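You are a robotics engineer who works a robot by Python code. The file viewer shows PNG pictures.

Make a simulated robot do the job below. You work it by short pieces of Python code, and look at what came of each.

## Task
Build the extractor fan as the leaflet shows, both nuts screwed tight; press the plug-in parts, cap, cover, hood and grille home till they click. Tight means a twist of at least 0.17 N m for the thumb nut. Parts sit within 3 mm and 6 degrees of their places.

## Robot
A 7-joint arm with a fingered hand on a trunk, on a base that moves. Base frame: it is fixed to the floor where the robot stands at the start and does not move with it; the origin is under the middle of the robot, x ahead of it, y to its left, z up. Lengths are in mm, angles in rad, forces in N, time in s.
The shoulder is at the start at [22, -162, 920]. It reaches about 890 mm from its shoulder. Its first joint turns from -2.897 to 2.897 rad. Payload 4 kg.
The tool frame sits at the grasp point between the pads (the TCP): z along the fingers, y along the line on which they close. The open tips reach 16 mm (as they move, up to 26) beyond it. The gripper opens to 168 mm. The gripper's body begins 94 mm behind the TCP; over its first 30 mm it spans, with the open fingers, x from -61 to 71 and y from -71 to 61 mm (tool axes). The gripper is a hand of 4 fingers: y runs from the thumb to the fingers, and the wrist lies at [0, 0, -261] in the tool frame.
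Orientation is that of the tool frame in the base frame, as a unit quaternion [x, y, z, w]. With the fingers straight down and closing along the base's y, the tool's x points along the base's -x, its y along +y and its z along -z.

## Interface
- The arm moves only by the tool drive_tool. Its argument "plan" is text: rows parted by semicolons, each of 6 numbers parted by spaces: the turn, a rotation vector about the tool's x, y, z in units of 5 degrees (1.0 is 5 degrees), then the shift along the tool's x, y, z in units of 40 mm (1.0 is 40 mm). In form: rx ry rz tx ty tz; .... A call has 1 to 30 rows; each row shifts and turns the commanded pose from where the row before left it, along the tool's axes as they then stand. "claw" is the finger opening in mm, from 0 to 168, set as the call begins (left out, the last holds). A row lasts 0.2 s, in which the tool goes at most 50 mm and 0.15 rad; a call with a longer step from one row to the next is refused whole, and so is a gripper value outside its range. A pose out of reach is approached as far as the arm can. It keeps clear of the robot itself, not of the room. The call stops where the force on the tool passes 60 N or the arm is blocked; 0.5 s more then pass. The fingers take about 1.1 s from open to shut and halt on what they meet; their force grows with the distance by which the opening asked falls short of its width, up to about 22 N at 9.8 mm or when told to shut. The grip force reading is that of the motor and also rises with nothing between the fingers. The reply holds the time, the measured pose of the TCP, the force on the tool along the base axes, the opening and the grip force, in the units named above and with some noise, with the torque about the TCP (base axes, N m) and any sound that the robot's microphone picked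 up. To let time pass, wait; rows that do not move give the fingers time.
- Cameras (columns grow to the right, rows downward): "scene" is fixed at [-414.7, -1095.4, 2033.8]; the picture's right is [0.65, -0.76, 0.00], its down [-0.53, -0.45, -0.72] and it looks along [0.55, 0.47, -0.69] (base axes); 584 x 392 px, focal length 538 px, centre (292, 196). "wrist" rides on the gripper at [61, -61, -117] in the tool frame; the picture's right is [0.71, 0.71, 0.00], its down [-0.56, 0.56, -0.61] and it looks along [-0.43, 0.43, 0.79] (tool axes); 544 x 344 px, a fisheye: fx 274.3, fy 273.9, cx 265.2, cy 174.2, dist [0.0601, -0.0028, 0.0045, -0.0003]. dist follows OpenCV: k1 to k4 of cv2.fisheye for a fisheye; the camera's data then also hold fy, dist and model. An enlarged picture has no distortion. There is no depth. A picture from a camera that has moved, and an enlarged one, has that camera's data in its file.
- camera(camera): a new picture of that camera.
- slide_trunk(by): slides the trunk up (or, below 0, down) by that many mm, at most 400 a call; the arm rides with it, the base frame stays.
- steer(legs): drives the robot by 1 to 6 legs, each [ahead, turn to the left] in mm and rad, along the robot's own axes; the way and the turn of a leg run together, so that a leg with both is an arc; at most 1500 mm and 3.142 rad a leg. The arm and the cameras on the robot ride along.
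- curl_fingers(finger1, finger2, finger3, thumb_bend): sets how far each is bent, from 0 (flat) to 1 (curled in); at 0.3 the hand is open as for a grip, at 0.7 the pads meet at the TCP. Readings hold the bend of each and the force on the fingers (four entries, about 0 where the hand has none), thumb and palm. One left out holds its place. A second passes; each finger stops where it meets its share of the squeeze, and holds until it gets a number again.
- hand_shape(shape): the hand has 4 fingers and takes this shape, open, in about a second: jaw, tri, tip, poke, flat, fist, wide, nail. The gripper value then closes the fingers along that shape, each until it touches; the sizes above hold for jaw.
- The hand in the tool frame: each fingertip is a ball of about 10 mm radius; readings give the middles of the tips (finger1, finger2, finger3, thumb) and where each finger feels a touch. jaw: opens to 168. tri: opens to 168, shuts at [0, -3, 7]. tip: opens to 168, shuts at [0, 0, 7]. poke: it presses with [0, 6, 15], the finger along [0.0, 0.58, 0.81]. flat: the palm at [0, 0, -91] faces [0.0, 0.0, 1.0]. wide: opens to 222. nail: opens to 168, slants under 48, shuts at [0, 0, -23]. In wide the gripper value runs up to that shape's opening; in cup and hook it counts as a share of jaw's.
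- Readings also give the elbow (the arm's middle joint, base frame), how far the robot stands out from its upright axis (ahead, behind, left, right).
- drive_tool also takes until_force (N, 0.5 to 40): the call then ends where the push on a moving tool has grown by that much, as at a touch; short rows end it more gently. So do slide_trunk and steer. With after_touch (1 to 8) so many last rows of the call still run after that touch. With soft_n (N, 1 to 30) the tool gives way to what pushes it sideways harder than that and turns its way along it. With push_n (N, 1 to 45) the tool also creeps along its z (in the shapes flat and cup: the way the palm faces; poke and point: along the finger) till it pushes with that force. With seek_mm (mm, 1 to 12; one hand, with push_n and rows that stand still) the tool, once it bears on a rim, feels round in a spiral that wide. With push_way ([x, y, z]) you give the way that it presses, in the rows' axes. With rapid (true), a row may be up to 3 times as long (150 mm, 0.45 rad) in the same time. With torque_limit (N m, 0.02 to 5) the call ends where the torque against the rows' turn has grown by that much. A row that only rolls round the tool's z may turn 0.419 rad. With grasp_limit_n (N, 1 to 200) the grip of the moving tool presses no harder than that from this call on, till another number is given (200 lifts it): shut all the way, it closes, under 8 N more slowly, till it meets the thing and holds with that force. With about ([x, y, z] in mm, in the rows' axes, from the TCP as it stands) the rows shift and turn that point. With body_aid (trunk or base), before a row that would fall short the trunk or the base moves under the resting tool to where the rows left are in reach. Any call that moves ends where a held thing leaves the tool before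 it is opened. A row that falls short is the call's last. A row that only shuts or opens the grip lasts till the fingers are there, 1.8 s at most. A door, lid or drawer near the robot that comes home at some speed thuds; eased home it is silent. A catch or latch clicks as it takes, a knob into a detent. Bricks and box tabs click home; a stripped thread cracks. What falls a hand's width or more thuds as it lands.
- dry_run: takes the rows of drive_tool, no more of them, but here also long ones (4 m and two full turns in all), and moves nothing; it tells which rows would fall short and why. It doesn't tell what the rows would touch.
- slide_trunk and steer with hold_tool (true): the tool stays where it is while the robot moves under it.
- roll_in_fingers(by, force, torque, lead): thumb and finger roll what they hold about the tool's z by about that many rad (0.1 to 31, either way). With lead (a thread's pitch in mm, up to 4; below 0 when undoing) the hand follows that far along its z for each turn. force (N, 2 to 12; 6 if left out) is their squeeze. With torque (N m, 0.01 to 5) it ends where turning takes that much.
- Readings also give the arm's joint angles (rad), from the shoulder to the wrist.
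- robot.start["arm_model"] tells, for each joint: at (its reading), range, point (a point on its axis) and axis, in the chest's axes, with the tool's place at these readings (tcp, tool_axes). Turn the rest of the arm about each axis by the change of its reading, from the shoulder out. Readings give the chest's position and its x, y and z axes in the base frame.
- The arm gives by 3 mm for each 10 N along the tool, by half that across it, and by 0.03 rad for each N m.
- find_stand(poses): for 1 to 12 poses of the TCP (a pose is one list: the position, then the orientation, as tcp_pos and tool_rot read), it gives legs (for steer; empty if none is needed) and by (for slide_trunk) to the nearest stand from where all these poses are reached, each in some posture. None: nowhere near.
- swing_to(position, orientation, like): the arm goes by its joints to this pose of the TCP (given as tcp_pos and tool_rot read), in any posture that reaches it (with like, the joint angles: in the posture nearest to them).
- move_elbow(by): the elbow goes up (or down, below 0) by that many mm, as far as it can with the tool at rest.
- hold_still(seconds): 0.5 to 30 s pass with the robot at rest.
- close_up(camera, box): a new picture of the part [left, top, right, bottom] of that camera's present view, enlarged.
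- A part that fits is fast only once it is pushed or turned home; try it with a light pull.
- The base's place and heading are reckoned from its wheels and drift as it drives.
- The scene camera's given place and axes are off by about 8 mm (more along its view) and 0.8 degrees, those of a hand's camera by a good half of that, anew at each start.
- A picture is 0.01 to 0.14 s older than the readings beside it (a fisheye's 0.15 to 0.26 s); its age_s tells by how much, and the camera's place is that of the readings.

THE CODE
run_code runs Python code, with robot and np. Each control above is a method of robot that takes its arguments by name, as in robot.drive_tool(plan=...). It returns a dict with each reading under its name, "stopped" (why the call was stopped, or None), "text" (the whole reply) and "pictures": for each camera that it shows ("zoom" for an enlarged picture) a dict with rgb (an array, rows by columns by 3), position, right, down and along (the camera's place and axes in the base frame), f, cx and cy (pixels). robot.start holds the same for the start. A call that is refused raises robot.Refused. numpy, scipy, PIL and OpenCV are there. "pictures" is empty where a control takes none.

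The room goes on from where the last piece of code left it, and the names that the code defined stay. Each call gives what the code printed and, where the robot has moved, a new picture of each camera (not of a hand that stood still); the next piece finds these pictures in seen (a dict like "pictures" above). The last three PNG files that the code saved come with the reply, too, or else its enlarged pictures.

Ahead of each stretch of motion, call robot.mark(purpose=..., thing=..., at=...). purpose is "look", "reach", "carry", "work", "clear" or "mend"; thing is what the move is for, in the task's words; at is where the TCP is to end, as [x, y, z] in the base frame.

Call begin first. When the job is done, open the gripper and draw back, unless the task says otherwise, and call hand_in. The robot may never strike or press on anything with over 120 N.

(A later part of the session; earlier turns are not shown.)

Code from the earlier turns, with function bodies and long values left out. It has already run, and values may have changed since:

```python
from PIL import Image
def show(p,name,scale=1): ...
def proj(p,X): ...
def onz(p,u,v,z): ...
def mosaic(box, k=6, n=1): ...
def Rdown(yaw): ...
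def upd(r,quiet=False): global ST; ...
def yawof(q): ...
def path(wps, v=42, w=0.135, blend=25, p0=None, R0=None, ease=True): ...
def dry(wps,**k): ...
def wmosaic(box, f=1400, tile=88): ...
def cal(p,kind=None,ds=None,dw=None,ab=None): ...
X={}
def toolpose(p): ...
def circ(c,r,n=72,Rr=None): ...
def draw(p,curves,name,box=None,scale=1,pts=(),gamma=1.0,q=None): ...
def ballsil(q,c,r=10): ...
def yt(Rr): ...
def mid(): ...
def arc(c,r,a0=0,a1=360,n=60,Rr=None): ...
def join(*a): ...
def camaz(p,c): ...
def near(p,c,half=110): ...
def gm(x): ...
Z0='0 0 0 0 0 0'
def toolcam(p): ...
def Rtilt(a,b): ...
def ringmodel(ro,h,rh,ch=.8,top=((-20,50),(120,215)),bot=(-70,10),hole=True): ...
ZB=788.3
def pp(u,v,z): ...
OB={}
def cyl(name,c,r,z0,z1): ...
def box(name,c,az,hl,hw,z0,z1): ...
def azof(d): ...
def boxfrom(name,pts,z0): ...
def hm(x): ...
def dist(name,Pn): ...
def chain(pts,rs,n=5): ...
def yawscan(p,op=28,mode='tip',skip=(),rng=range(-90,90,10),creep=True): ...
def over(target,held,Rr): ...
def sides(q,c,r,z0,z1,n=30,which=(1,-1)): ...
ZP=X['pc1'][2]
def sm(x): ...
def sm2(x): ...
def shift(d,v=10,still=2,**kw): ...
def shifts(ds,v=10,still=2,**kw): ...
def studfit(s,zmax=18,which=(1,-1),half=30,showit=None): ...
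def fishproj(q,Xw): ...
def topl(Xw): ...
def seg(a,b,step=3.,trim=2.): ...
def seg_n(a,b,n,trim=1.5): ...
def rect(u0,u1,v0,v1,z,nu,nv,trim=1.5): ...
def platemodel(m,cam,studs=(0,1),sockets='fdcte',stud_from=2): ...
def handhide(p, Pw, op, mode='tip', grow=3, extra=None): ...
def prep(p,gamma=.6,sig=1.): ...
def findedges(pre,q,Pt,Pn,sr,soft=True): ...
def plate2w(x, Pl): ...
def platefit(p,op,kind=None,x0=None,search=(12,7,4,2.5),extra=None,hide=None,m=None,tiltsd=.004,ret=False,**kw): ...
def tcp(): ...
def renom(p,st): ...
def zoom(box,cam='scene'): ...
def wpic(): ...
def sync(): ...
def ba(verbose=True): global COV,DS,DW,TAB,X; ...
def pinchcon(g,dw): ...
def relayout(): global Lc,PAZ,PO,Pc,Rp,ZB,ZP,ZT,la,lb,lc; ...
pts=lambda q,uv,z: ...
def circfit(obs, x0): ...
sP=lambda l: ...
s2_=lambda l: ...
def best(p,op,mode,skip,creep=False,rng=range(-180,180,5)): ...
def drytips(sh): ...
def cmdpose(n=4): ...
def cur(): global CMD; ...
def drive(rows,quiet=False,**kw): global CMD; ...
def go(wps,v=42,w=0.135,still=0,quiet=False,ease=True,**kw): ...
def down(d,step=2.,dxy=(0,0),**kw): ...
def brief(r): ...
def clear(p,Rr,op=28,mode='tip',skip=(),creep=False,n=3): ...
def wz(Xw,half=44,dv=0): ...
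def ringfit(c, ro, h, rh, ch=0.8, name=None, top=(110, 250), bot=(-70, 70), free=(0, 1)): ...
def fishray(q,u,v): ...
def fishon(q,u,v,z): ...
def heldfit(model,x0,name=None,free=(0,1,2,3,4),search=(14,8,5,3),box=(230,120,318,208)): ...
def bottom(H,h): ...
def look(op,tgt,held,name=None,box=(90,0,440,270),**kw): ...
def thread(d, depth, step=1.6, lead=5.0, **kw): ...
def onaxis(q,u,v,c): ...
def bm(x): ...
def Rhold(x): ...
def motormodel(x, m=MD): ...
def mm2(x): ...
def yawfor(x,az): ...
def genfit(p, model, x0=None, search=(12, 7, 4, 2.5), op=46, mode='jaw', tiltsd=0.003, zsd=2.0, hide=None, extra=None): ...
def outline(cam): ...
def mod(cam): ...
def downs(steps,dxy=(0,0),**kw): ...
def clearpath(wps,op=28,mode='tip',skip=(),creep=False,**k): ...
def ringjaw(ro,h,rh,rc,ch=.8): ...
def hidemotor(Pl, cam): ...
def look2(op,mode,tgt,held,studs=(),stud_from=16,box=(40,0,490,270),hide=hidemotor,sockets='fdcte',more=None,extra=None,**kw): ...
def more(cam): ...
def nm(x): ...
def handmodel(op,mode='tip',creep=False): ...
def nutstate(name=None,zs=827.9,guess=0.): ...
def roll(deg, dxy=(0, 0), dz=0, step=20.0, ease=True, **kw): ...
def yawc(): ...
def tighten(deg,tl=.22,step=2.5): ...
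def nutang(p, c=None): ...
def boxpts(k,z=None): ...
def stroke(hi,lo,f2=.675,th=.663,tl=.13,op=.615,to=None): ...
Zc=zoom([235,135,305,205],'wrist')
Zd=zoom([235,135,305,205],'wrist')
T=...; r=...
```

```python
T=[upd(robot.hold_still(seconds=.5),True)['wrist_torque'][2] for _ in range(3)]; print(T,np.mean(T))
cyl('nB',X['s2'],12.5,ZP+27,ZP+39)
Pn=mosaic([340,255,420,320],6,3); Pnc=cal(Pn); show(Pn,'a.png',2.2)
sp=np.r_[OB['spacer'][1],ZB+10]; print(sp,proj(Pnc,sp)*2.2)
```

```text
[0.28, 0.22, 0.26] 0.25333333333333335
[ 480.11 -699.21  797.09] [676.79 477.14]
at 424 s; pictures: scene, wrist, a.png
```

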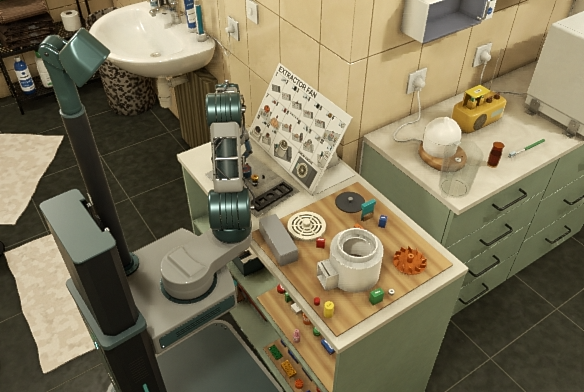

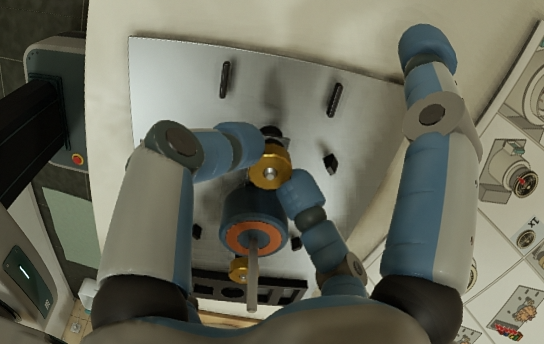

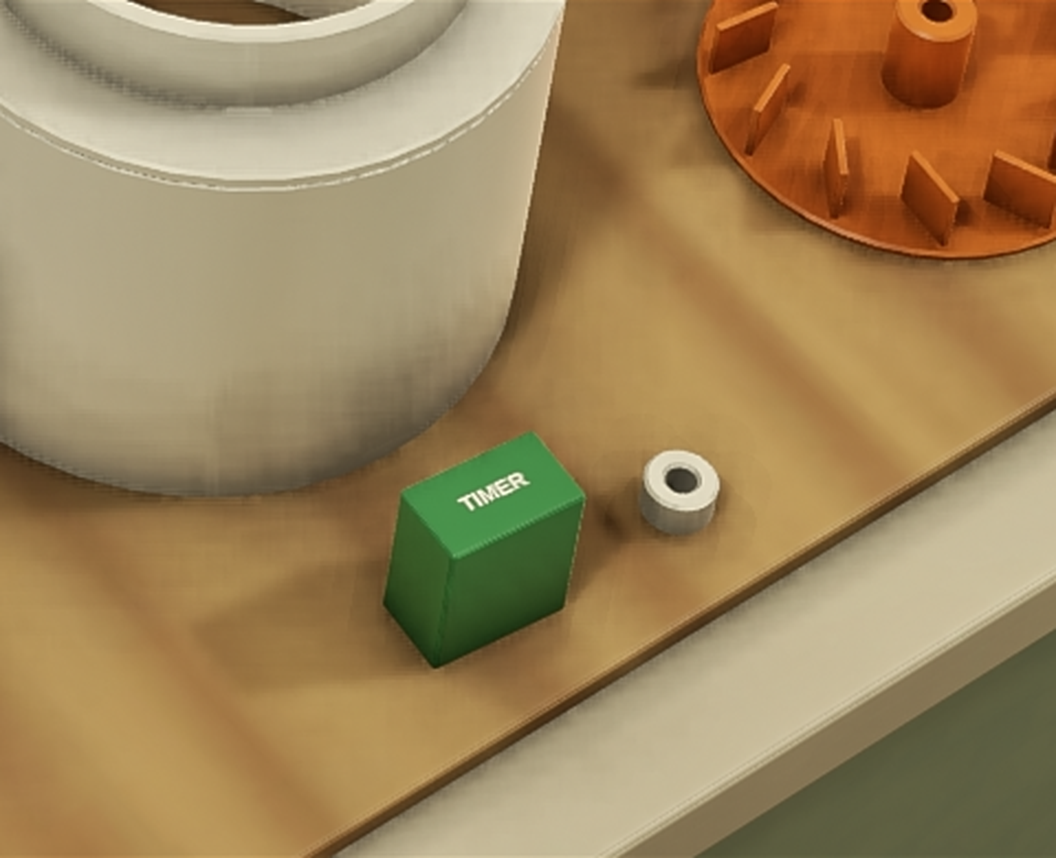

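```python
robot.mark(purpose='clear',thing='thumb nut',at=[580,19,915])
r=drive(Z0,claw=31.5,quiet=True)
sp=onz(Pnc,681/2.2,479/2.2,ZB+10); print(sp); cyl('spacer',sp,8,ZB,ZB+10)
ti=[onz(Pnc,u/2.2,v/2.2,ZB+40) for u,v in [(401,494),(452,558),(586,495),(533,432)]]; boxfrom('timer',ti,ZB)
for y in range(-43,-33,2): print(y,clear([*sp[:2],806],Rdown(y),23,'tip',('spacer',),True,3))
Rg=Rdown(-38.5); p0=cur()[0]
wp=[([p0[0],p0[1],885],None,25),([p0[0]-10,p0[1]-10,940],Rdown(-122)),([560,-400,965],Rdown(-70)),([sp[0]+5,sp[1]+5,955],Rg),([sp[0],sp[1]-3,915],Rg,25),([sp[0],sp[1]-2,850],Rg,25),([sp[0],sp[1]-1,830],Rg,12)]
assert clearpath(wp,31,'tip',skip=('nB','gD','s2'))>1
robot.mark(purpose='reach',thing='spacer',at=[float(sp[0]),float(sp[1]),806])
rows=path(wp); dry(wp); r=drive(rows[:4],quiet=True); r=drive(rows[4:]+[np.zeros(6)]*2,claw=23); print(r['fingertips'])
M=wmosaic([190,60,390,260],f=1000); q=cal(M)
draw(M,[circ(sp,8),boxpts('timer'),circ([472.8,-574.3,ZB],74.5,200)],'a.png',gamma=.8)
```

```text
[ 480.15 -700.16  797.09]
timer [ 429.71 -681.84  827.09] az -21.1 33.7 18.6 h 40.0
-43 [(-0.3, 'hood'), (14.6, 'timer'), (18.1, 'hoodtop')]
-41 [(2.7, 'hood'), (12.6, 'timer'), (18.6, 'hoodtop')]
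-39 [(5.1, 'hood'), (10.7, 'timer'), (17.1, 'hoodtop')]
-37 [(3.3, 'hood'), (9.0, 'timer'), (15.7, 'hoodtop')]
-35 [(1.6, 'hood'), (7.5, 'timer'), (14.3, 'hoodtop')]
[(4.3, 'hood', array([ 480., -701.,  830.])), (9.2, 'motor', array([581.,  19., 832.])), (15.1, 'bar', array([581.,  19., 832.]))]
28 every row is in reach
fingertips at the last pose, as now bent (base frame): [[390.0, -629.0, 837.0], [497.0, -682.0, 824.0], [573.0, -774.0, 837.0], [466.0, -721.0, 823.0]]
t 432.2 tcp [482.1, -702.3, 826.9] yaw -38.4 tilt [-0.11  0.04] F [0.4, -0.9, 1.0] T [-0.02, 0.0, 0.02] op 23.2 ff [0.0, 0.1, 0.0, 0.0, 0.0]  {'mean force': [-0.43, -0.52, -0.42]}
[[123.4, 0.4, -12.6], [0.1, 21.5, 6.1], [-124.0, 0.0, -12.0], [-0.1, -20.7, 6.3]]
at 432 s; pictures: scene, wrist, a.png
```

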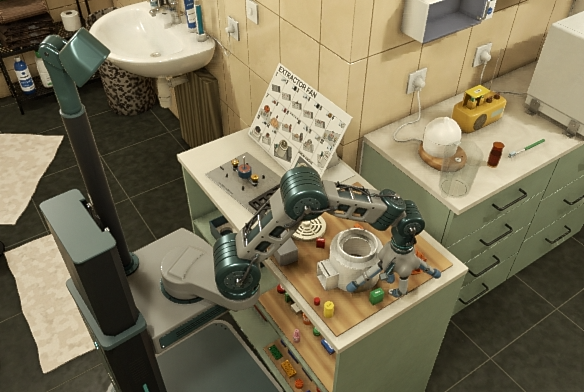

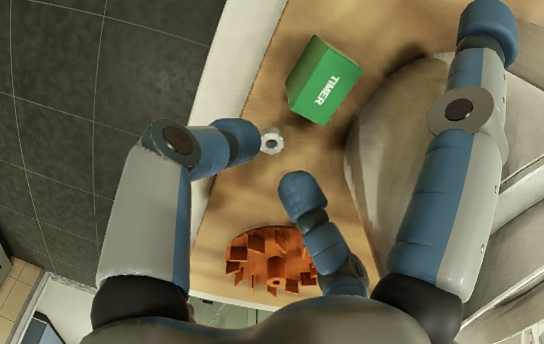

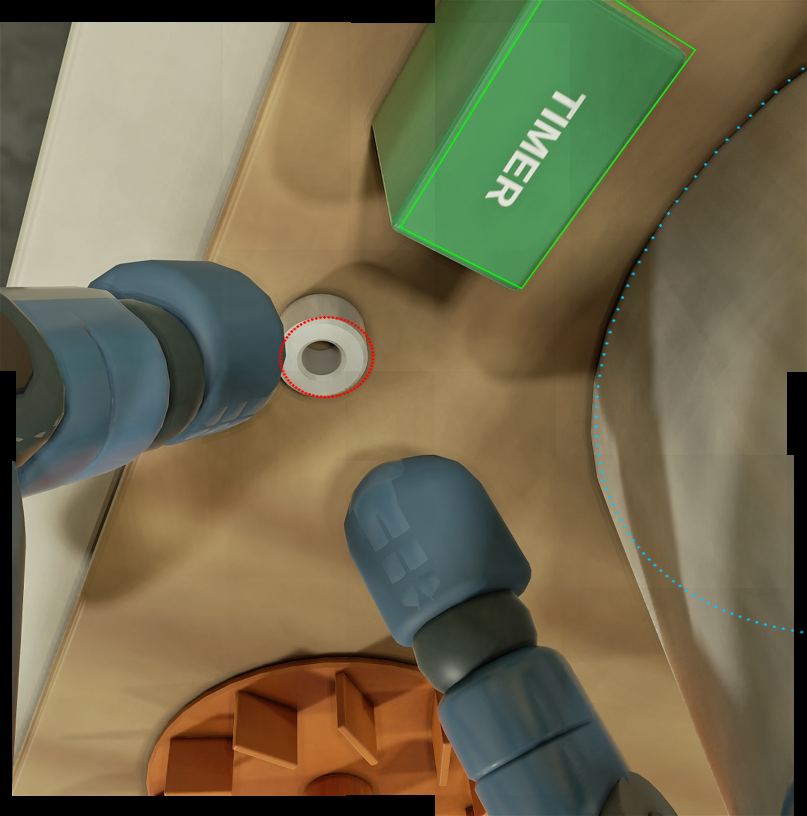

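```python
g=onz(q,321.5,359,ZB+10); print(g,tcp(),cur()[0]); d=((g-tcp())*.65+(g-cur()[0])*.35)
r=downs([3,4,4,3,2]+[1.1]*11,dxy=d[:2],until_force=2.5)
Z=zoom([225,115,315,205],'wrist'); qt=toolcam(Z); draw(Z,[circ([0,0,8.3],8),circ([0,0,18.3],8)],'a.png',None,1.2,gamma=.9,q=qt)
```

```text
[ 480.39 -701.05  797.09] [ 482.1 -702.3  826.9] [ 480.15 -701.16  830.  ]
t 435.7 tcp [481.9, -701.4, 806.4] yaw -38.4 tilt [-0.11  0.04] F [-0.7, 0.0, 0.8] T [0.0, 0.02, 0.04] op 23.8 ff [0.0, 0.1, 0.0, 0.0, 0.3] STOP: stopped in row 15: the force on the tool changed by as much as was asked; the commanded pose now lies on the r {}
at 436 s; pictures: scene, wrist, a.png
```

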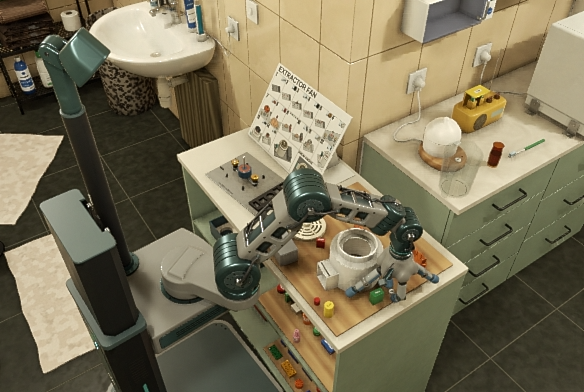

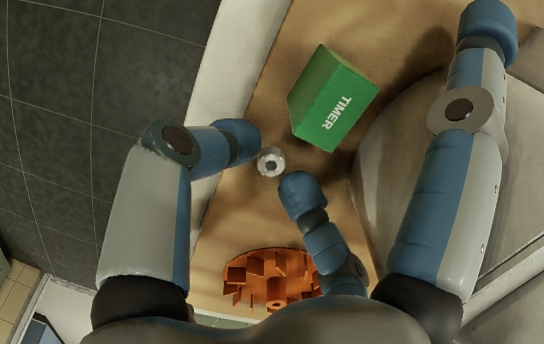

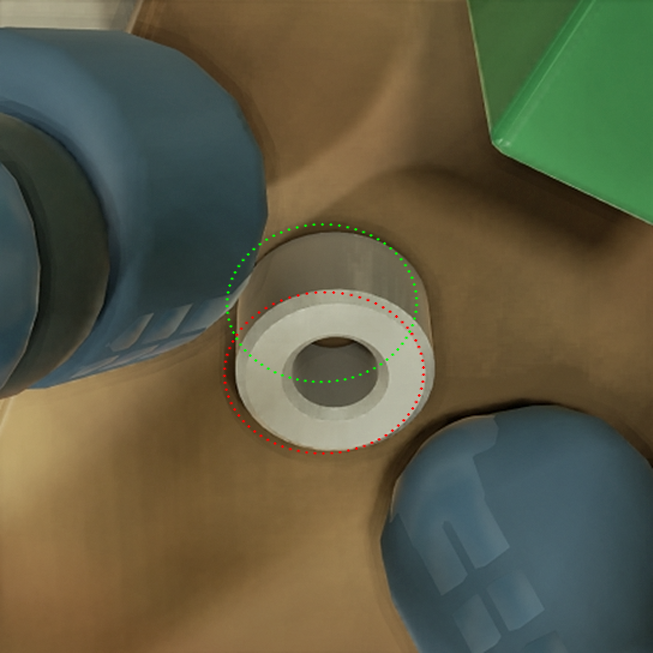

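```python
p0,R0=cur()
r=drive([np.zeros(6)]*2,claw=8.5,push_n=2); print(r['fingertips'])
robot.mark(purpose='carry',thing='spacer',at=[573,-36,847])
r=shifts([[0,-1,12,7],[0,-3,50,20]],still=0); print(r['fingertips'])
spm=ringmodel(8,10,3.5,ch=.8,top=((-30,50),(135,215)),bot=(-45,30))
HELD=heldfit(spm,[.7,.5,8,0,0],'a.png')
```

```text
t 437.0 tcp [479.8, -701.4, 807.7] yaw -38.4 tilt [ 0.03 -0.25] F [1.4, -0.6, 8.2] T [-0.02, 0.01, 0.04] op 14.5 ff [0.1, 9.5, 0.0, 0.1, 11.5]  {'mean force': [0.3, 0.04, 5.85], 'touch': [None, [2.9, 6.4, 11.4], None, [0.6, -6.2, 10.0]]}
[[111.9, -0.3, -3.0], [0.0, 7.8, 2.0], [-111.9, 0.2, -2.5], [-0.2, -7.9, 3.1]]
t 438.7 tcp [480.3, -703.5, 854.4] yaw -38.4 tilt [-0.22  0.08] F [0.1, 0.1, -0.3] T [0.0, -0.03, 0.02] op 13.4 ff [0.1, 3.8, 0.0, 0.0, 4.4]  {'touch': [None, [4.5, 3.7, 9.5], None, [1.9, -6.9, 11.3]]}
[[96.9, 0.1, 5.1], [-0.4, 7.4, 1.8], [-97.7, 0.0, 5.3], [0.3, -8.4, 2.9]]
edges 79 / 130 inl 45 med 0.85 [  1.52  -2.59   4.21 -21.22   3.99]
at 439 s; pictures: scene, wrist, a.png
```

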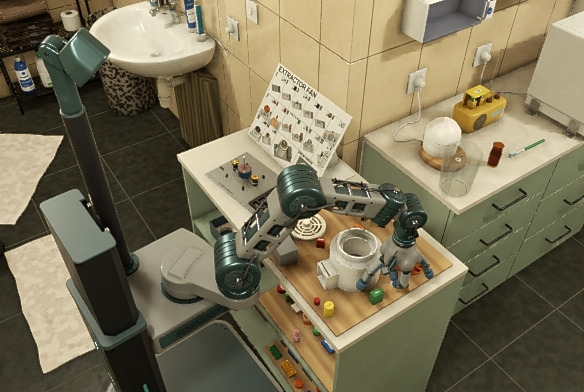

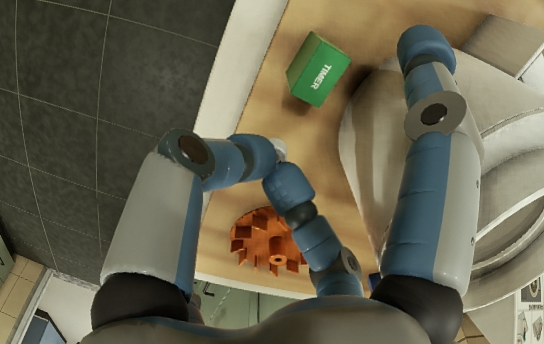

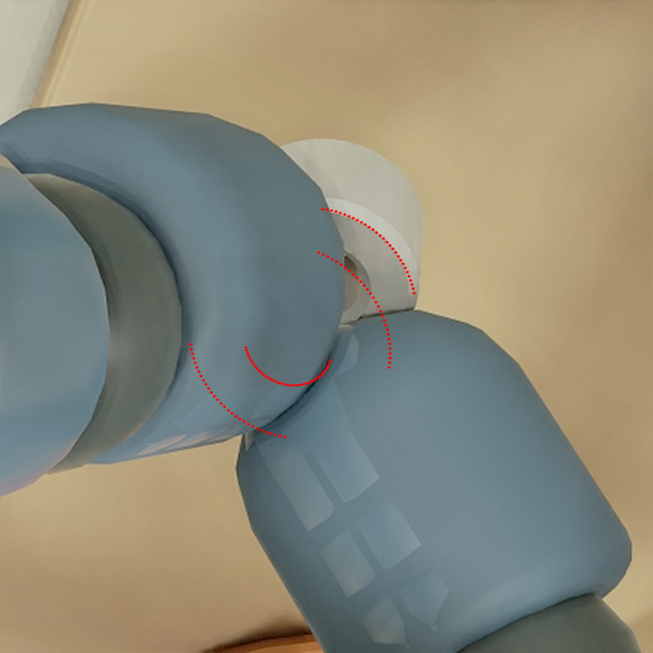

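```python
robot.mark(purpose='mend',thing='spacer',at=[483,-704,808])
p0,R0=cur()
r=go([([483,-704,816],R0)],v=18,quiet=True)
r=downs([1.5,1.5]+[1.0]*9,until_force=2)
r=drive([np.zeros(6)],claw=25); print(r['fingertips'])
Z=zoom([225,115,315,205],'wrist'); qt=toolcam(Z); zt=tcp()[2]-ZB-10; draw(Z,[circ([0,0,zt],8),circ([0,0,zt+10],8)],'a.png',None,1.2,gamma=.9,q=qt)
```

```text
t 442.4 tcp [483.3, -705.0, 809.5] yaw -38.4 tilt [-0.22  0.08] F [-0.5, 0.4, 0.4] T [0.01, -0.01, -0.01] op 13.5 ff [0.0, 4.6, 0.0, 0.1, 5.1] STOP: stopped in row 9: the force on the tool changed by as much as was asked; the commanded pose now lies on the ro {'touch': [None, [4.1, 5.4, 10.0], None, [1.6, -6.7, 11.1]]}
t 443.4 tcp [483.3, -705.0, 809.2] yaw -38.4 tilt [-0.22  0.08] F [0.0, 0.2, -0.3] T [0.03, -0.02, 0.04] op 23.7 ff [0.0, 0.0, 0.0, 0.0, 0.0]  {'mean force': [-0.21, 0.02, 0.29]}
[[124.1, 0.6, -13.3], [-0.4, 21.7, 6.8], [-124.6, 0.5, -12.1], [-0.8, -22.2, 6.8]]
at 443 s; pictures: scene, wrist, a.png
```

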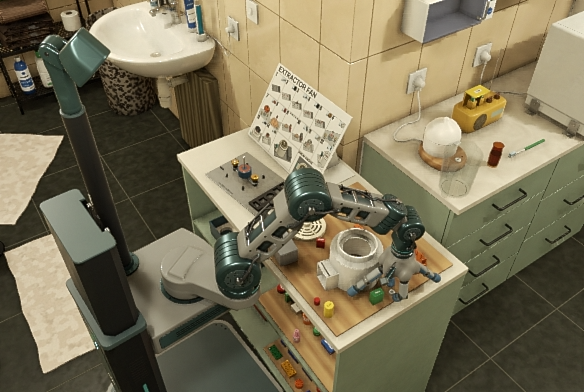

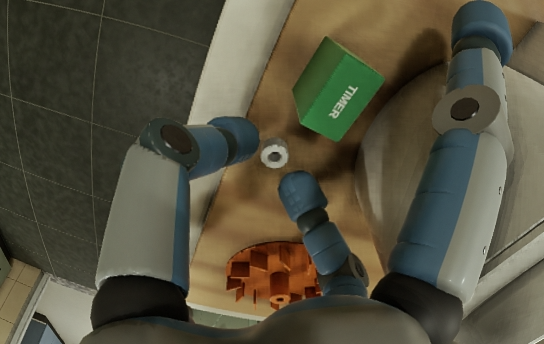

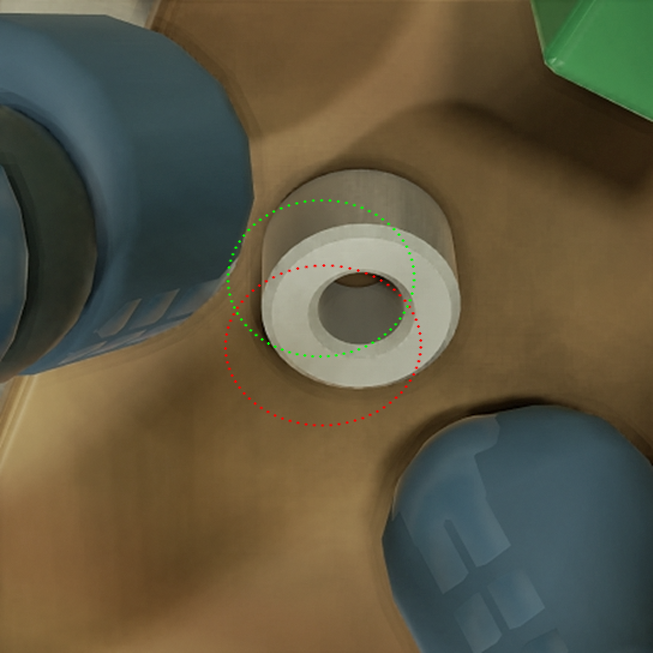

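```python
spf=ringmodel(8,10,3.5,ch=.8,top=((-90,60),(100,230)),bot=(-95,10))
xs=heldfit(spf,[4.7,-.3,zt,0,0],free=(0,1,2),search=(14,8,5,3))
p0,R0=cur(); d=R0.apply([xs[0]-.3,xs[1]+.2,0]); print(d)
r=shifts([[d[0],d[1],-.5]],v=3,still=0,quiet=True)
r=drive([np.zeros(6)]*5,push_n=4); print(r['fingertips'])
xs=heldfit(spf,[.3,0,7.5,0,0],'a.png',free=(0,1,2),search=(20,10,5,3))
```

```text
edges 130 / 130 inl 126 med 0.16 [ 4.9  -0.65 11.22  0.    0.  ]
[-3.89  2.51 -0.  ]
t 445.6 tcp [478.6, -703.3, 805.6] yaw -38.5 tilt [-0.15 -0.07] F [-1.2, 1.0, 4.8] T [-0.07, 0.07, 0.0] op 24.3 ff [0.0, 1.0, 0.0, 0.1, 3.8]  {'mean force': [-0.87, -0.36, 2.41], 'touch': [None, [-0.2, 23.3, 18.0], None, [2.0, -22.3, 18.2]]}
[[124.1, 0.6, -13.3], [-0.4, 21.7, 6.8], [-124.6, 0.5, -12.1], [-0.8, -22.2, 6.8]]
edges 130 / 130 inl 126 med 0.16 [-0.1   1.56  7.93  0.    0.  ]
at 446 s; pictures: scene, wrist, a.png
```

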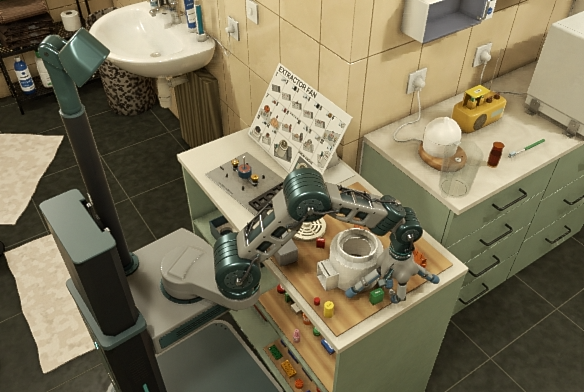

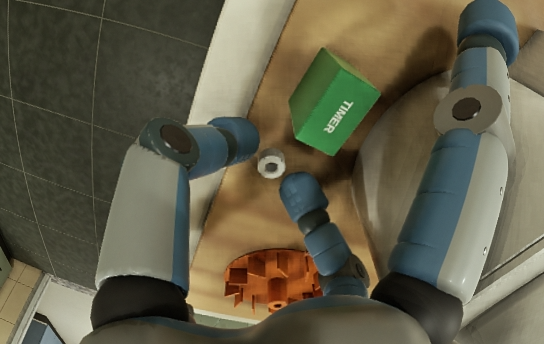

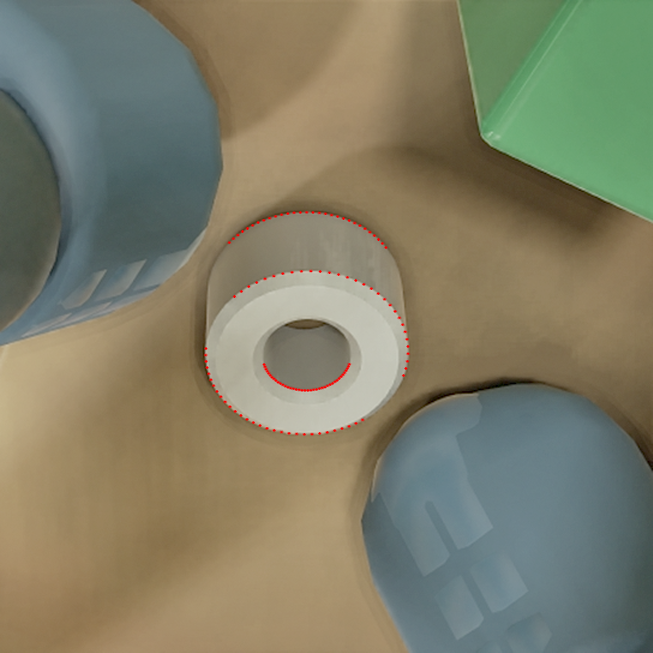

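```python
r=drive([np.zeros(6)],claw=0,grasp_limit_n=3.5,push_n=4); print(r['fingertips'])
Z=zoom([225,115,315,205],'wrist'); draw(Z,[],'a.png',None,1.0,gamma=.9)
```

```text
t 446.3 tcp [478.9, -702.6, 807.2] yaw -38.5 tilt [-0.15 -0.07] F [-0.7, -1.1, 5.3] T [-0.03, 0.05, 0.01] op 9.1 ff [0.0, 2.9, 0.1, 0.0, 5.2]  {'touch': [None, [0.3, 11.8, 13.5], None, [0.0, -12.4, 15.1]]}
[[124.1, 0.6, -13.3], [-0.3, 16.1, 7.2], [-124.6, 0.5, -12.1], [-0.6, -15.1, 8.7]]
at 446 s; pictures: scene, wrist, a.png
```

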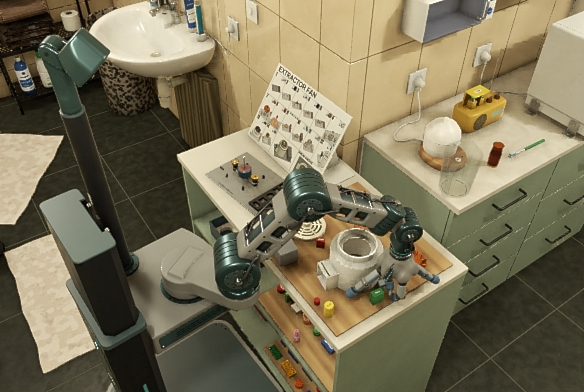

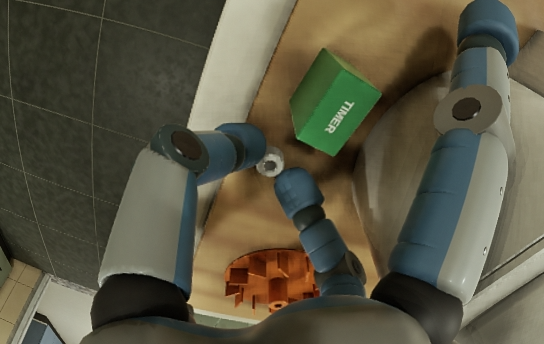

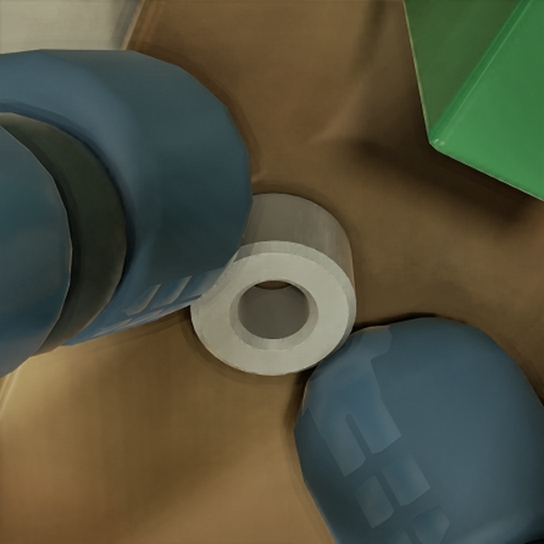

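```python
robot.mark(purpose='carry',thing='spacer',at=[573,-36,847])
r=shifts([[0,0,10,5],[0,-1,26,10]],still=2); print(r['fingertips'])
HELD=heldfit(spm,[0,.3,8.5,0,0],'a.png')
```

```text
t 447.8 tcp [478.9, -703.2, 819.0] yaw -38.4 tilt [-0.15 -0.07] F [-0.4, -0.5, 0.7] T [0.02, -0.01, 0.01] op 0.0 ff [0.0, 0.0, 0.1, 0.0, 0.1] STOP: stopped in row 6: the held thing left the tool; the commanded pose is now the measured one {}
[[123.7, 0.1, -12.4], [0.5, 9.4, 7.1], [-122.0, -0.2, -12.3], [-0.5, -8.0, 6.9]]
edges 59 / 130 inl 35 med 0.68 [ 0.71 -2.22  7.28 -4.65  0.91]
at 448 s; pictures: scene, wrist, a.png
```

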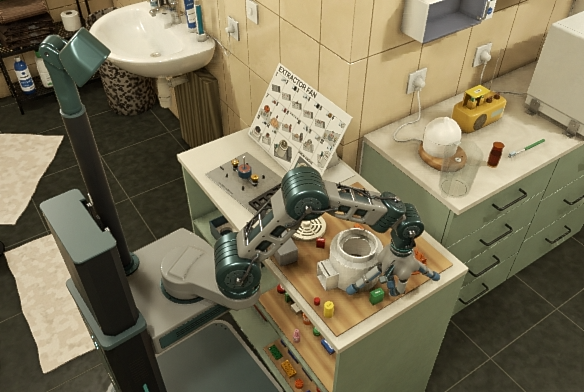

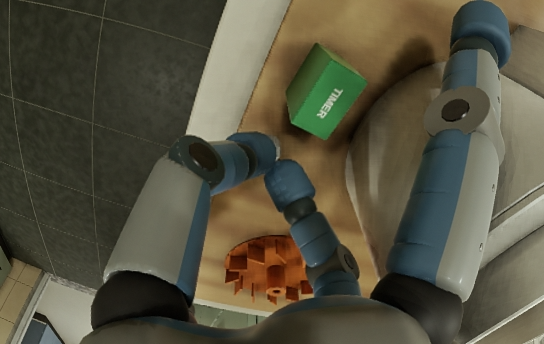

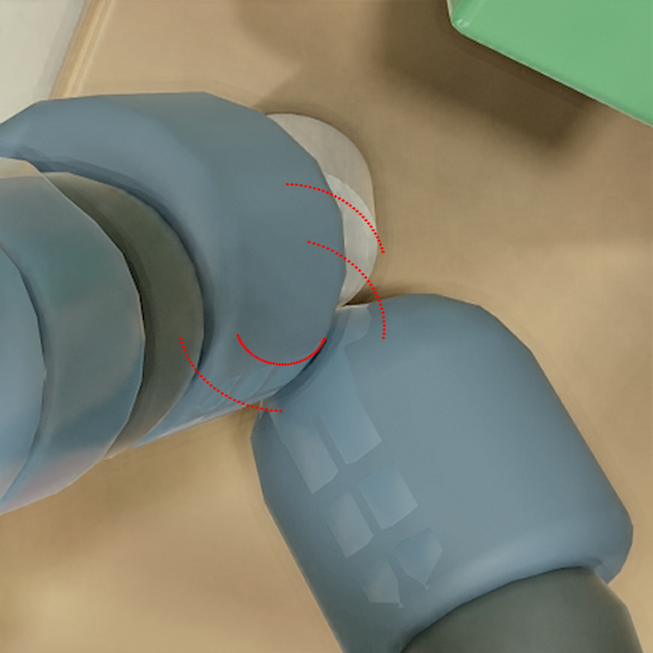

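```python
robot.mark(purpose='mend',thing='spacer',at=[479,-702,806])
r=drive([np.zeros(6)],claw=23,grasp_limit_n=200,quiet=True)
zt=tcp()[2]-ZB-10; xs=heldfit(spf,[0,0,zt,0,0],'b.png',free=(0,1),search=(30,14,6,3),box=(225,105,315,195))
p0,R0=cur(); d=R0.apply([xs[0],xs[1],0]); print(d)
r=downs([3,3,2,1.5]+[1.0]*8,dxy=d[:2]*.8,until_force=2.5)
r=drive([np.zeros(6)]*4,push_n=2); print(r['fingertips'])
xs=heldfit(spf,[0,0,8,0,0],'a.png',free=(0,1,2),search=(22,10,5,3))
```

```text
edges 117 / 130 inl 115 med 0.16 [ 0.11 -0.32 22.11  0.    0.  ]
[-0.28 -0.18  0.  ]
t 451.6 tcp [478.5, -702.5, 805.1] yaw -38.4 tilt [-0.15 -0.07] F [-0.4, 0.1, 1.0] T [0.02, 0.0, 0.02] op 23.6 ff [0.1, 0.9, 0.0, 0.0, 0.1] STOP: stopped in row 11: the force on the tool changed by as much as was asked; the commanded pose now lies on the r {'touch': [None, [-0.5, 21.2, 18.7], None, None]}
t 452.6 tcp [478.5, -702.7, 804.8] yaw -38.4 tilt [-0.04 -0.11] F [0.5, 0.5, 3.5] T [0.04, -0.04, -0.01] op 24.0 ff [0.0, 2.7, 0.0, 0.1, 0.2]  {'mean force': [-0.38, 0.17, 1.5], 'touch': [None, [0.4, 22.2, 16.8], None, None]}
[[123.7, 0.1, -12.4], [-0.8, 21.1, 5.8], [-124.7, -0.5, -13.7], [0.7, -21.6, 6.1]]
edges 126 / 130 inl 124 med 0.16 [ 0.36 -0.53  7.58  0.    0.  ]
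at 453 s; pictures: scene, wrist, b.png, a.png
```

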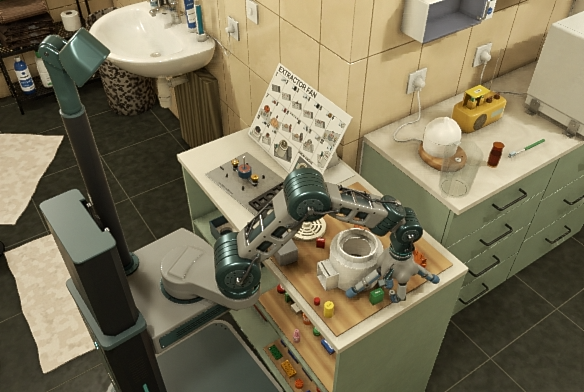

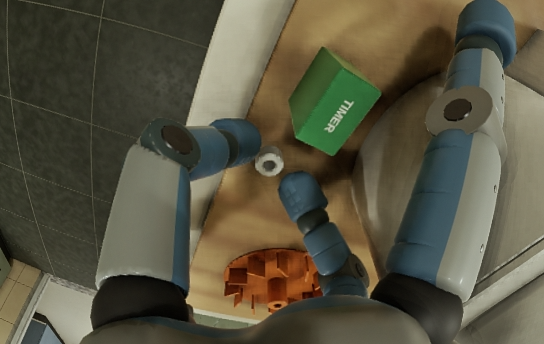

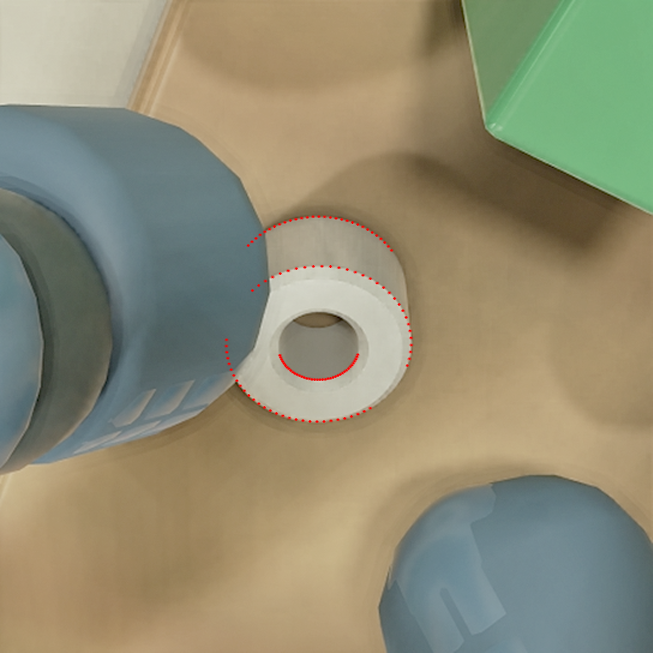

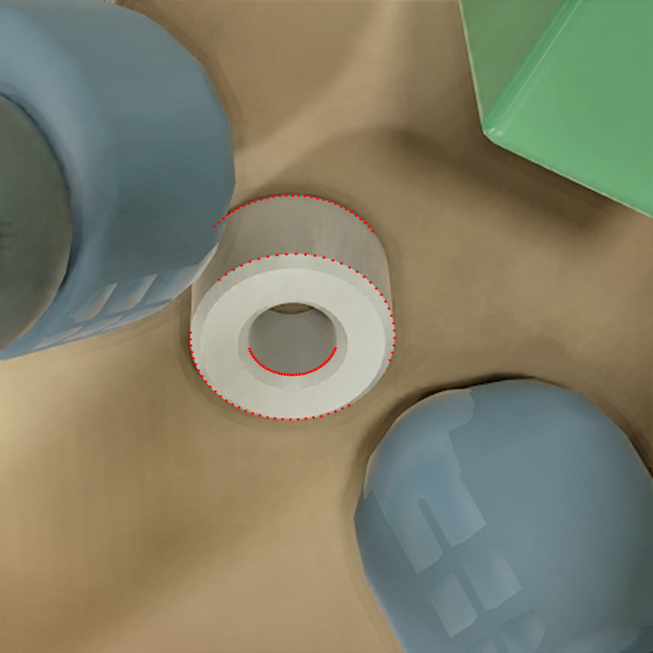

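```python
r=drive([np.zeros(6)]*5,claw=11); print(r['fingertips'],r['grip_force'])
xs=heldfit(spm,[.3,0,7.6,0,0],'a.png',free=(0,1,2))
```

```text
t 454.5 tcp [478.9, -703.7, 807.7] yaw -38.4 tilt [-0.   -0.36] F [0.8, 0.7, 10.2] T [-0.04, 0.02, 0.01] op 14.7 ff [0.0, 9.3, 0.0, 0.0, 8.5]  {'mean force': [0.19, 0.54, 5.94], 'touch': [None, [-0.1, 5.5, 10.3], None, [0.2, -7.4, 9.8]]}
[[104.8, -0.7, 0.4], [-0.2, 6.9, 2.5], [-98.6, 0.0, 4.7], [0.6, -8.8, 2.5]] 9.6
edges 59 / 130 inl 25 med 1.14 [0.43 0.07 6.05 0.   0.  ]
at 455 s; pictures: scene, wrist, a.png
```

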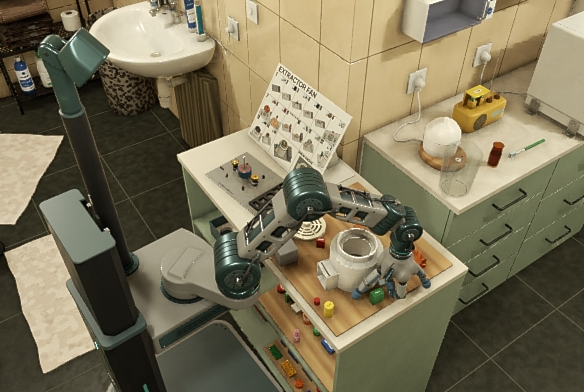

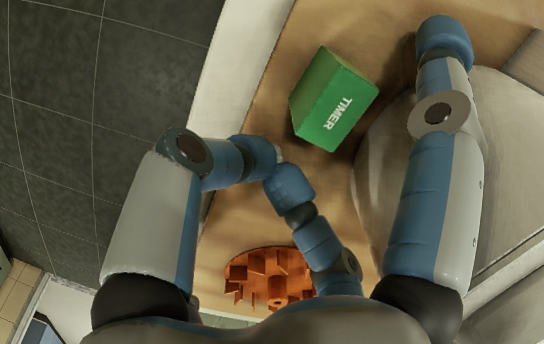

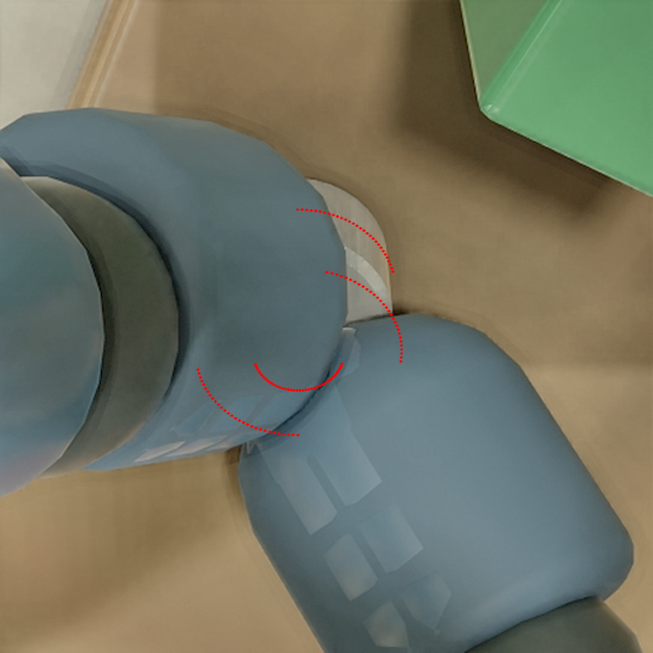

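```python
r=drive([np.zeros(6)],claw=22); print(r['fingertips'])
xs=heldfit(spf,[0,0,7.6,0,0],'b.png',free=(0,1,2),search=(30,14,6,3))
if np.hypot(xs[0],xs[1])<1.6 and xs[2]<8.6:
    r=drive([np.zeros(6)]*7,claw=0,grasp_limit_n=2); print(r['fingertips'],r['grip_force'])
    xs=heldfit(spm,xs,'a.png',free=(0,1,2))
```

```text
t 456.3 tcp [478.6, -704.0, 808.5] yaw -38.4 tilt [-0.15 -0.07] F [-0.2, -0.2, 0.0] T [-0.01, -0.02, 0.01] op 23.2 ff [0.0, 0.0, 0.0, 0.0, 0.0]  {'mean force': [-0.2, -0.5, 0.23]}
[[122.8, 0.1, -11.8], [0.8, 19.5, 6.2], [-124.2, -0.2, -12.3], [0.4, -19.2, 6.1]]
edges 61 / 130 inl 34 med 0.92 [-3.24  6.12 15.8   0.    0.  ]
at 456 s; pictures: scene, wrist, b.png
```

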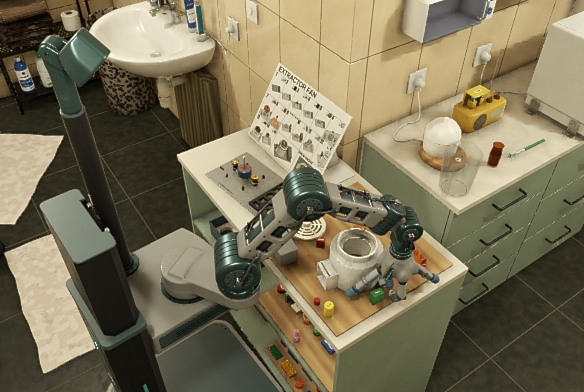

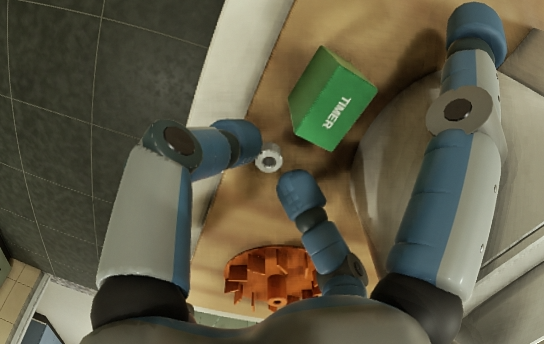

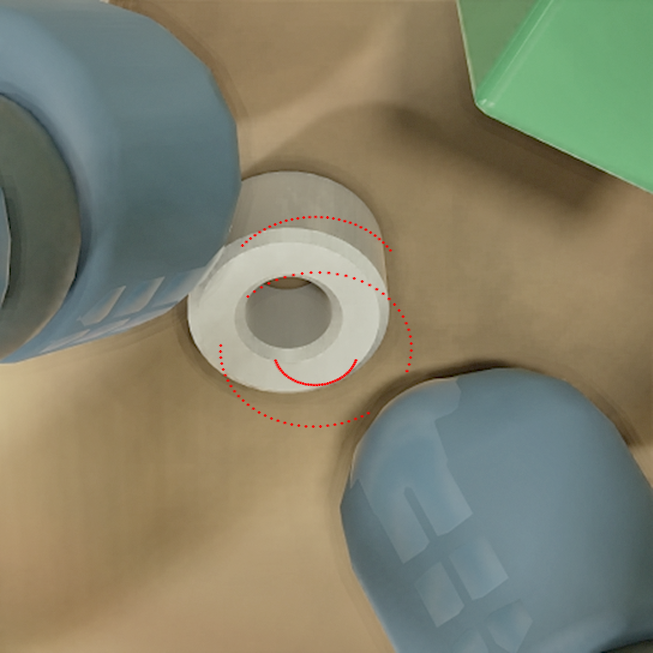

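```python
import inspect
Z=zoom([210,100,338,228],'wrist'); show(Z,'a.png')
```

```text
at 456 s; pictures: a.png
```

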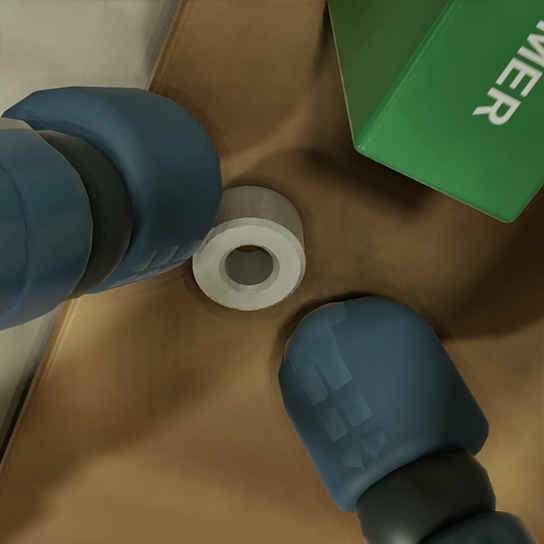

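```python
robot.mark(purpose='mend',thing='spacer',at=[478.6,-704.0,805.3])
r=downs([1.2,1.0,0.7,0.5,0.4,0.4,0.4],until_force=2.0)
print(r['stopped'],tcp(),r['wrist_force'],r['finger forces'],r['fingertips'])
```

```text
t 457.4 tcp [478.6, -703.0, 805.7] yaw -38.4 tilt [-0.15 -0.07] F [0.9, 0.0, 1.9] T [0.04, 0.0, -0.02] op 22.6 ff [0.0, 1.7, 0.0, 0.0, 0.0] STOP: stopped in row 3: the force on the tool changed by as much as was asked; the commanded pose now lies on the ro {'touch': [None, [-1.4, 21.4, 18.0], None, None]}
stopped in row 3: the force on the tool changed by as much as was asked; the commanded pose now lies on the row's line, as far along as the tool got [ 478.6 -703.   805.7] [0.9, 0.0, 1.9] [0.0, 1.7, 0.0, 0.0, 0.0, 0.0] [[123.4, 0.3, -12.1], [0.0, 20.5, 6.7], [-123.9, -0.4, -13.0], [0.4, -19.2, 6.1]]
at 457 s; pictures: scene, wrist
```

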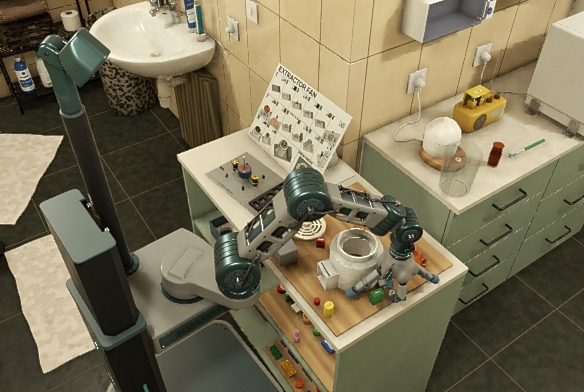

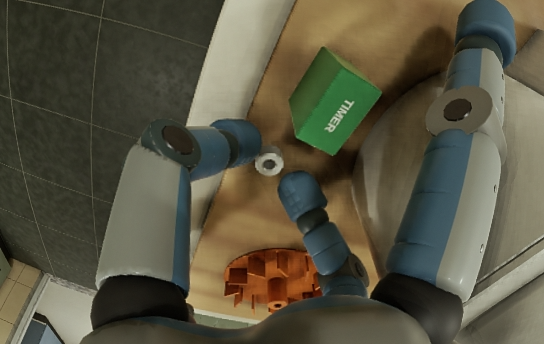

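```python
r=drive([np.zeros(6)]*8,claw=0,grasp_limit_n=2.5)
print(r['fingertips'],r['finger forces'],r['bend'],r['grip_force'],r.get('touch'))
Z=zoom([230,120,318,208],'wrist'); show(Z,'a.png')
```

```text
t 459.5 tcp [478.4, -703.1, 805.6] yaw -38.4 tilt [-0.15 -0.07] F [-0.3, -0.5, 1.9] T [0.03, 0.03, 0.0] op 13.0 ff [0.0, 2.2, 0.0, 0.1, 2.7]  {'mean force': [0.1, 0.24, 1.44], 'touch': [None, [-0.4, 7.1, 7.0], None, [-0.3, -9.5, 8.6]]}
[[114.7, -0.5, -4.7], [0.0, 15.3, 5.7], [-114.2, -0.5, -4.5], [-0.3, -16.1, 5.3]] [0.0, 2.2, 0.0, 0.1, 2.7, 0.0] [0.13, 0.68, 0.14, 0.67] 3.1 [None, [-0.4, 7.1, 7.0], None, [-0.3, -9.5, 8.6]]
at 460 s; pictures: scene, wrist, a.png
```

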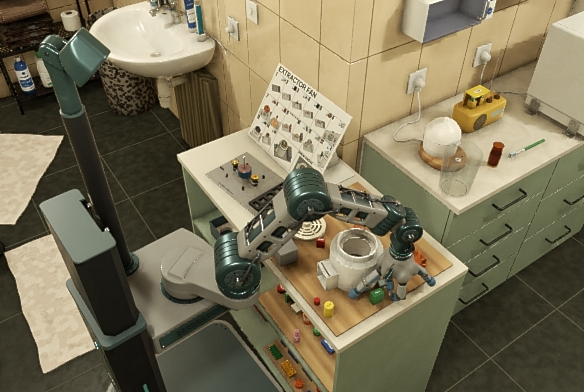

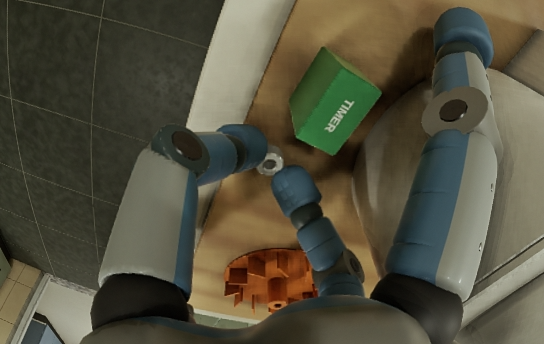

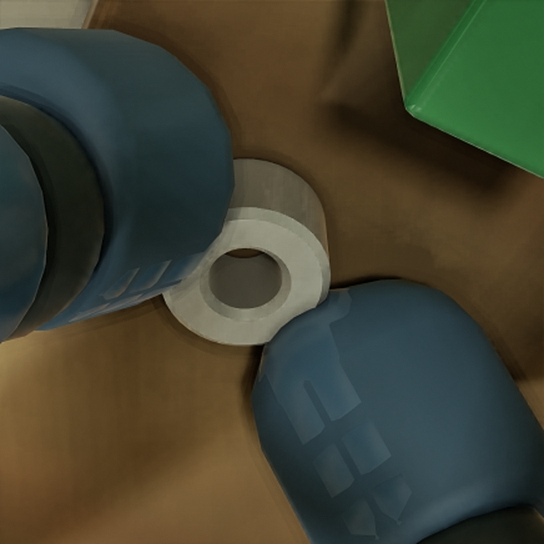

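```python
robot.mark(purpose='carry',thing='spacer',at=[478.5,-703.0,835])
r=downs([-1,-1.5,-2,-3,-5,-7,-7,-4])
print(r['fingertips'],r['finger forces'],r['bend'],r['grip_force'],r.get('touch'))
Z=zoom([230,120,318,208],'wrist'); show(Z,'a.png')
```

```text
t 461.6 tcp [479.3, -703.7, 836.8] yaw -38.4 tilt [-0.15 -0.07] F [-0.6, 0.1, 0.6] T [0.0, 0.0, -0.01] op 13.4 ff [0.0, 1.6, 0.1, 0.0, 1.6]  {'touch': [None, [-0.3, 6.7, 8.1], None, [-0.4, -8.1, 9.1]]}
[[113.8, -0.1, -4.1], [0.0, 15.3, 5.7], [-114.2, -0.5, -4.5], [-0.3, -16.1, 5.3]] [0.0, 1.6, 0.1, 0.0, 1.6, 0.0] [0.13, 0.67, 0.14, 0.67] 2.2 [None, [-0.3, 6.7, 8.1], None, [-0.4, -8.1, 9.1]]
at 462 s; pictures: scene, wrist, a.png
```

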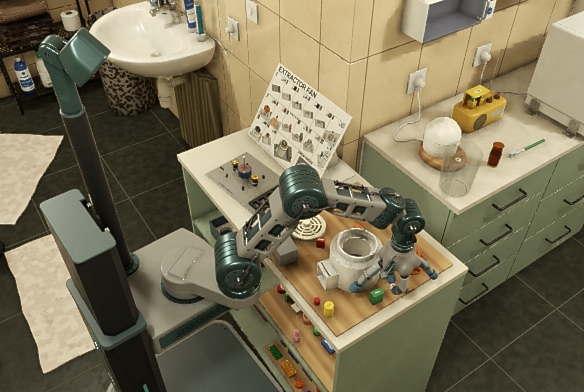

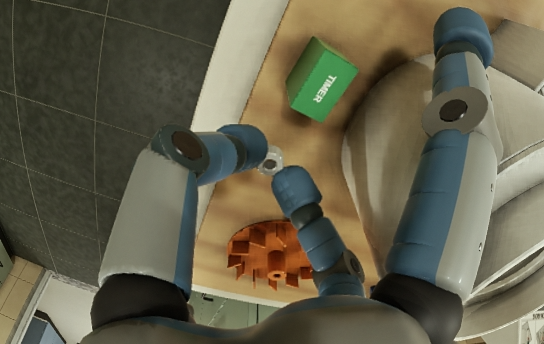

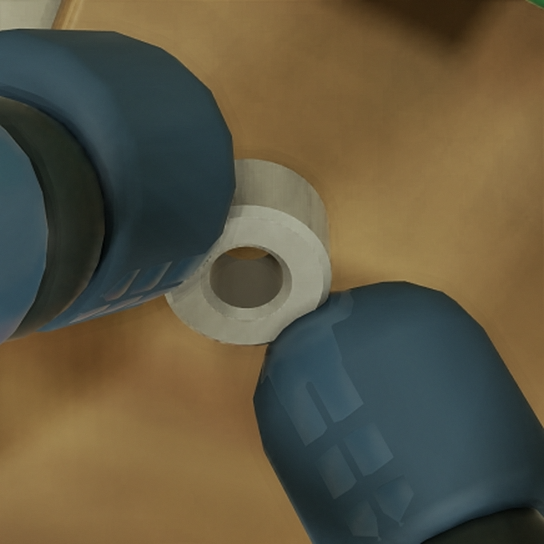

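```python
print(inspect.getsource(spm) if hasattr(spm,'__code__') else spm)
H=heldfit(spm,[0,-0.8,8,0,0],'a.png')
print(H,bottom(H,10))
OB.pop('spacer',None)
print(OB['shaft'],OB['motor'])
```

```text
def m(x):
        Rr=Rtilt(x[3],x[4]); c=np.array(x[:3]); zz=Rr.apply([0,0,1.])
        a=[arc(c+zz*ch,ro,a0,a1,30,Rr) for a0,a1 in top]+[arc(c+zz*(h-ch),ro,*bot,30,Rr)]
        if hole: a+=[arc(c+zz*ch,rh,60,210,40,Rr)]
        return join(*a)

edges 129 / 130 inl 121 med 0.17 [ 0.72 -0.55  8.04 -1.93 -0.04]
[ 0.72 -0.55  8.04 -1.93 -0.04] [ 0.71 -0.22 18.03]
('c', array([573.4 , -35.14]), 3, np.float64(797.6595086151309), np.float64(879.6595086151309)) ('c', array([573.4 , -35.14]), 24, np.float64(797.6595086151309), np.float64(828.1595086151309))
at 462 s; pictures: a.png
```

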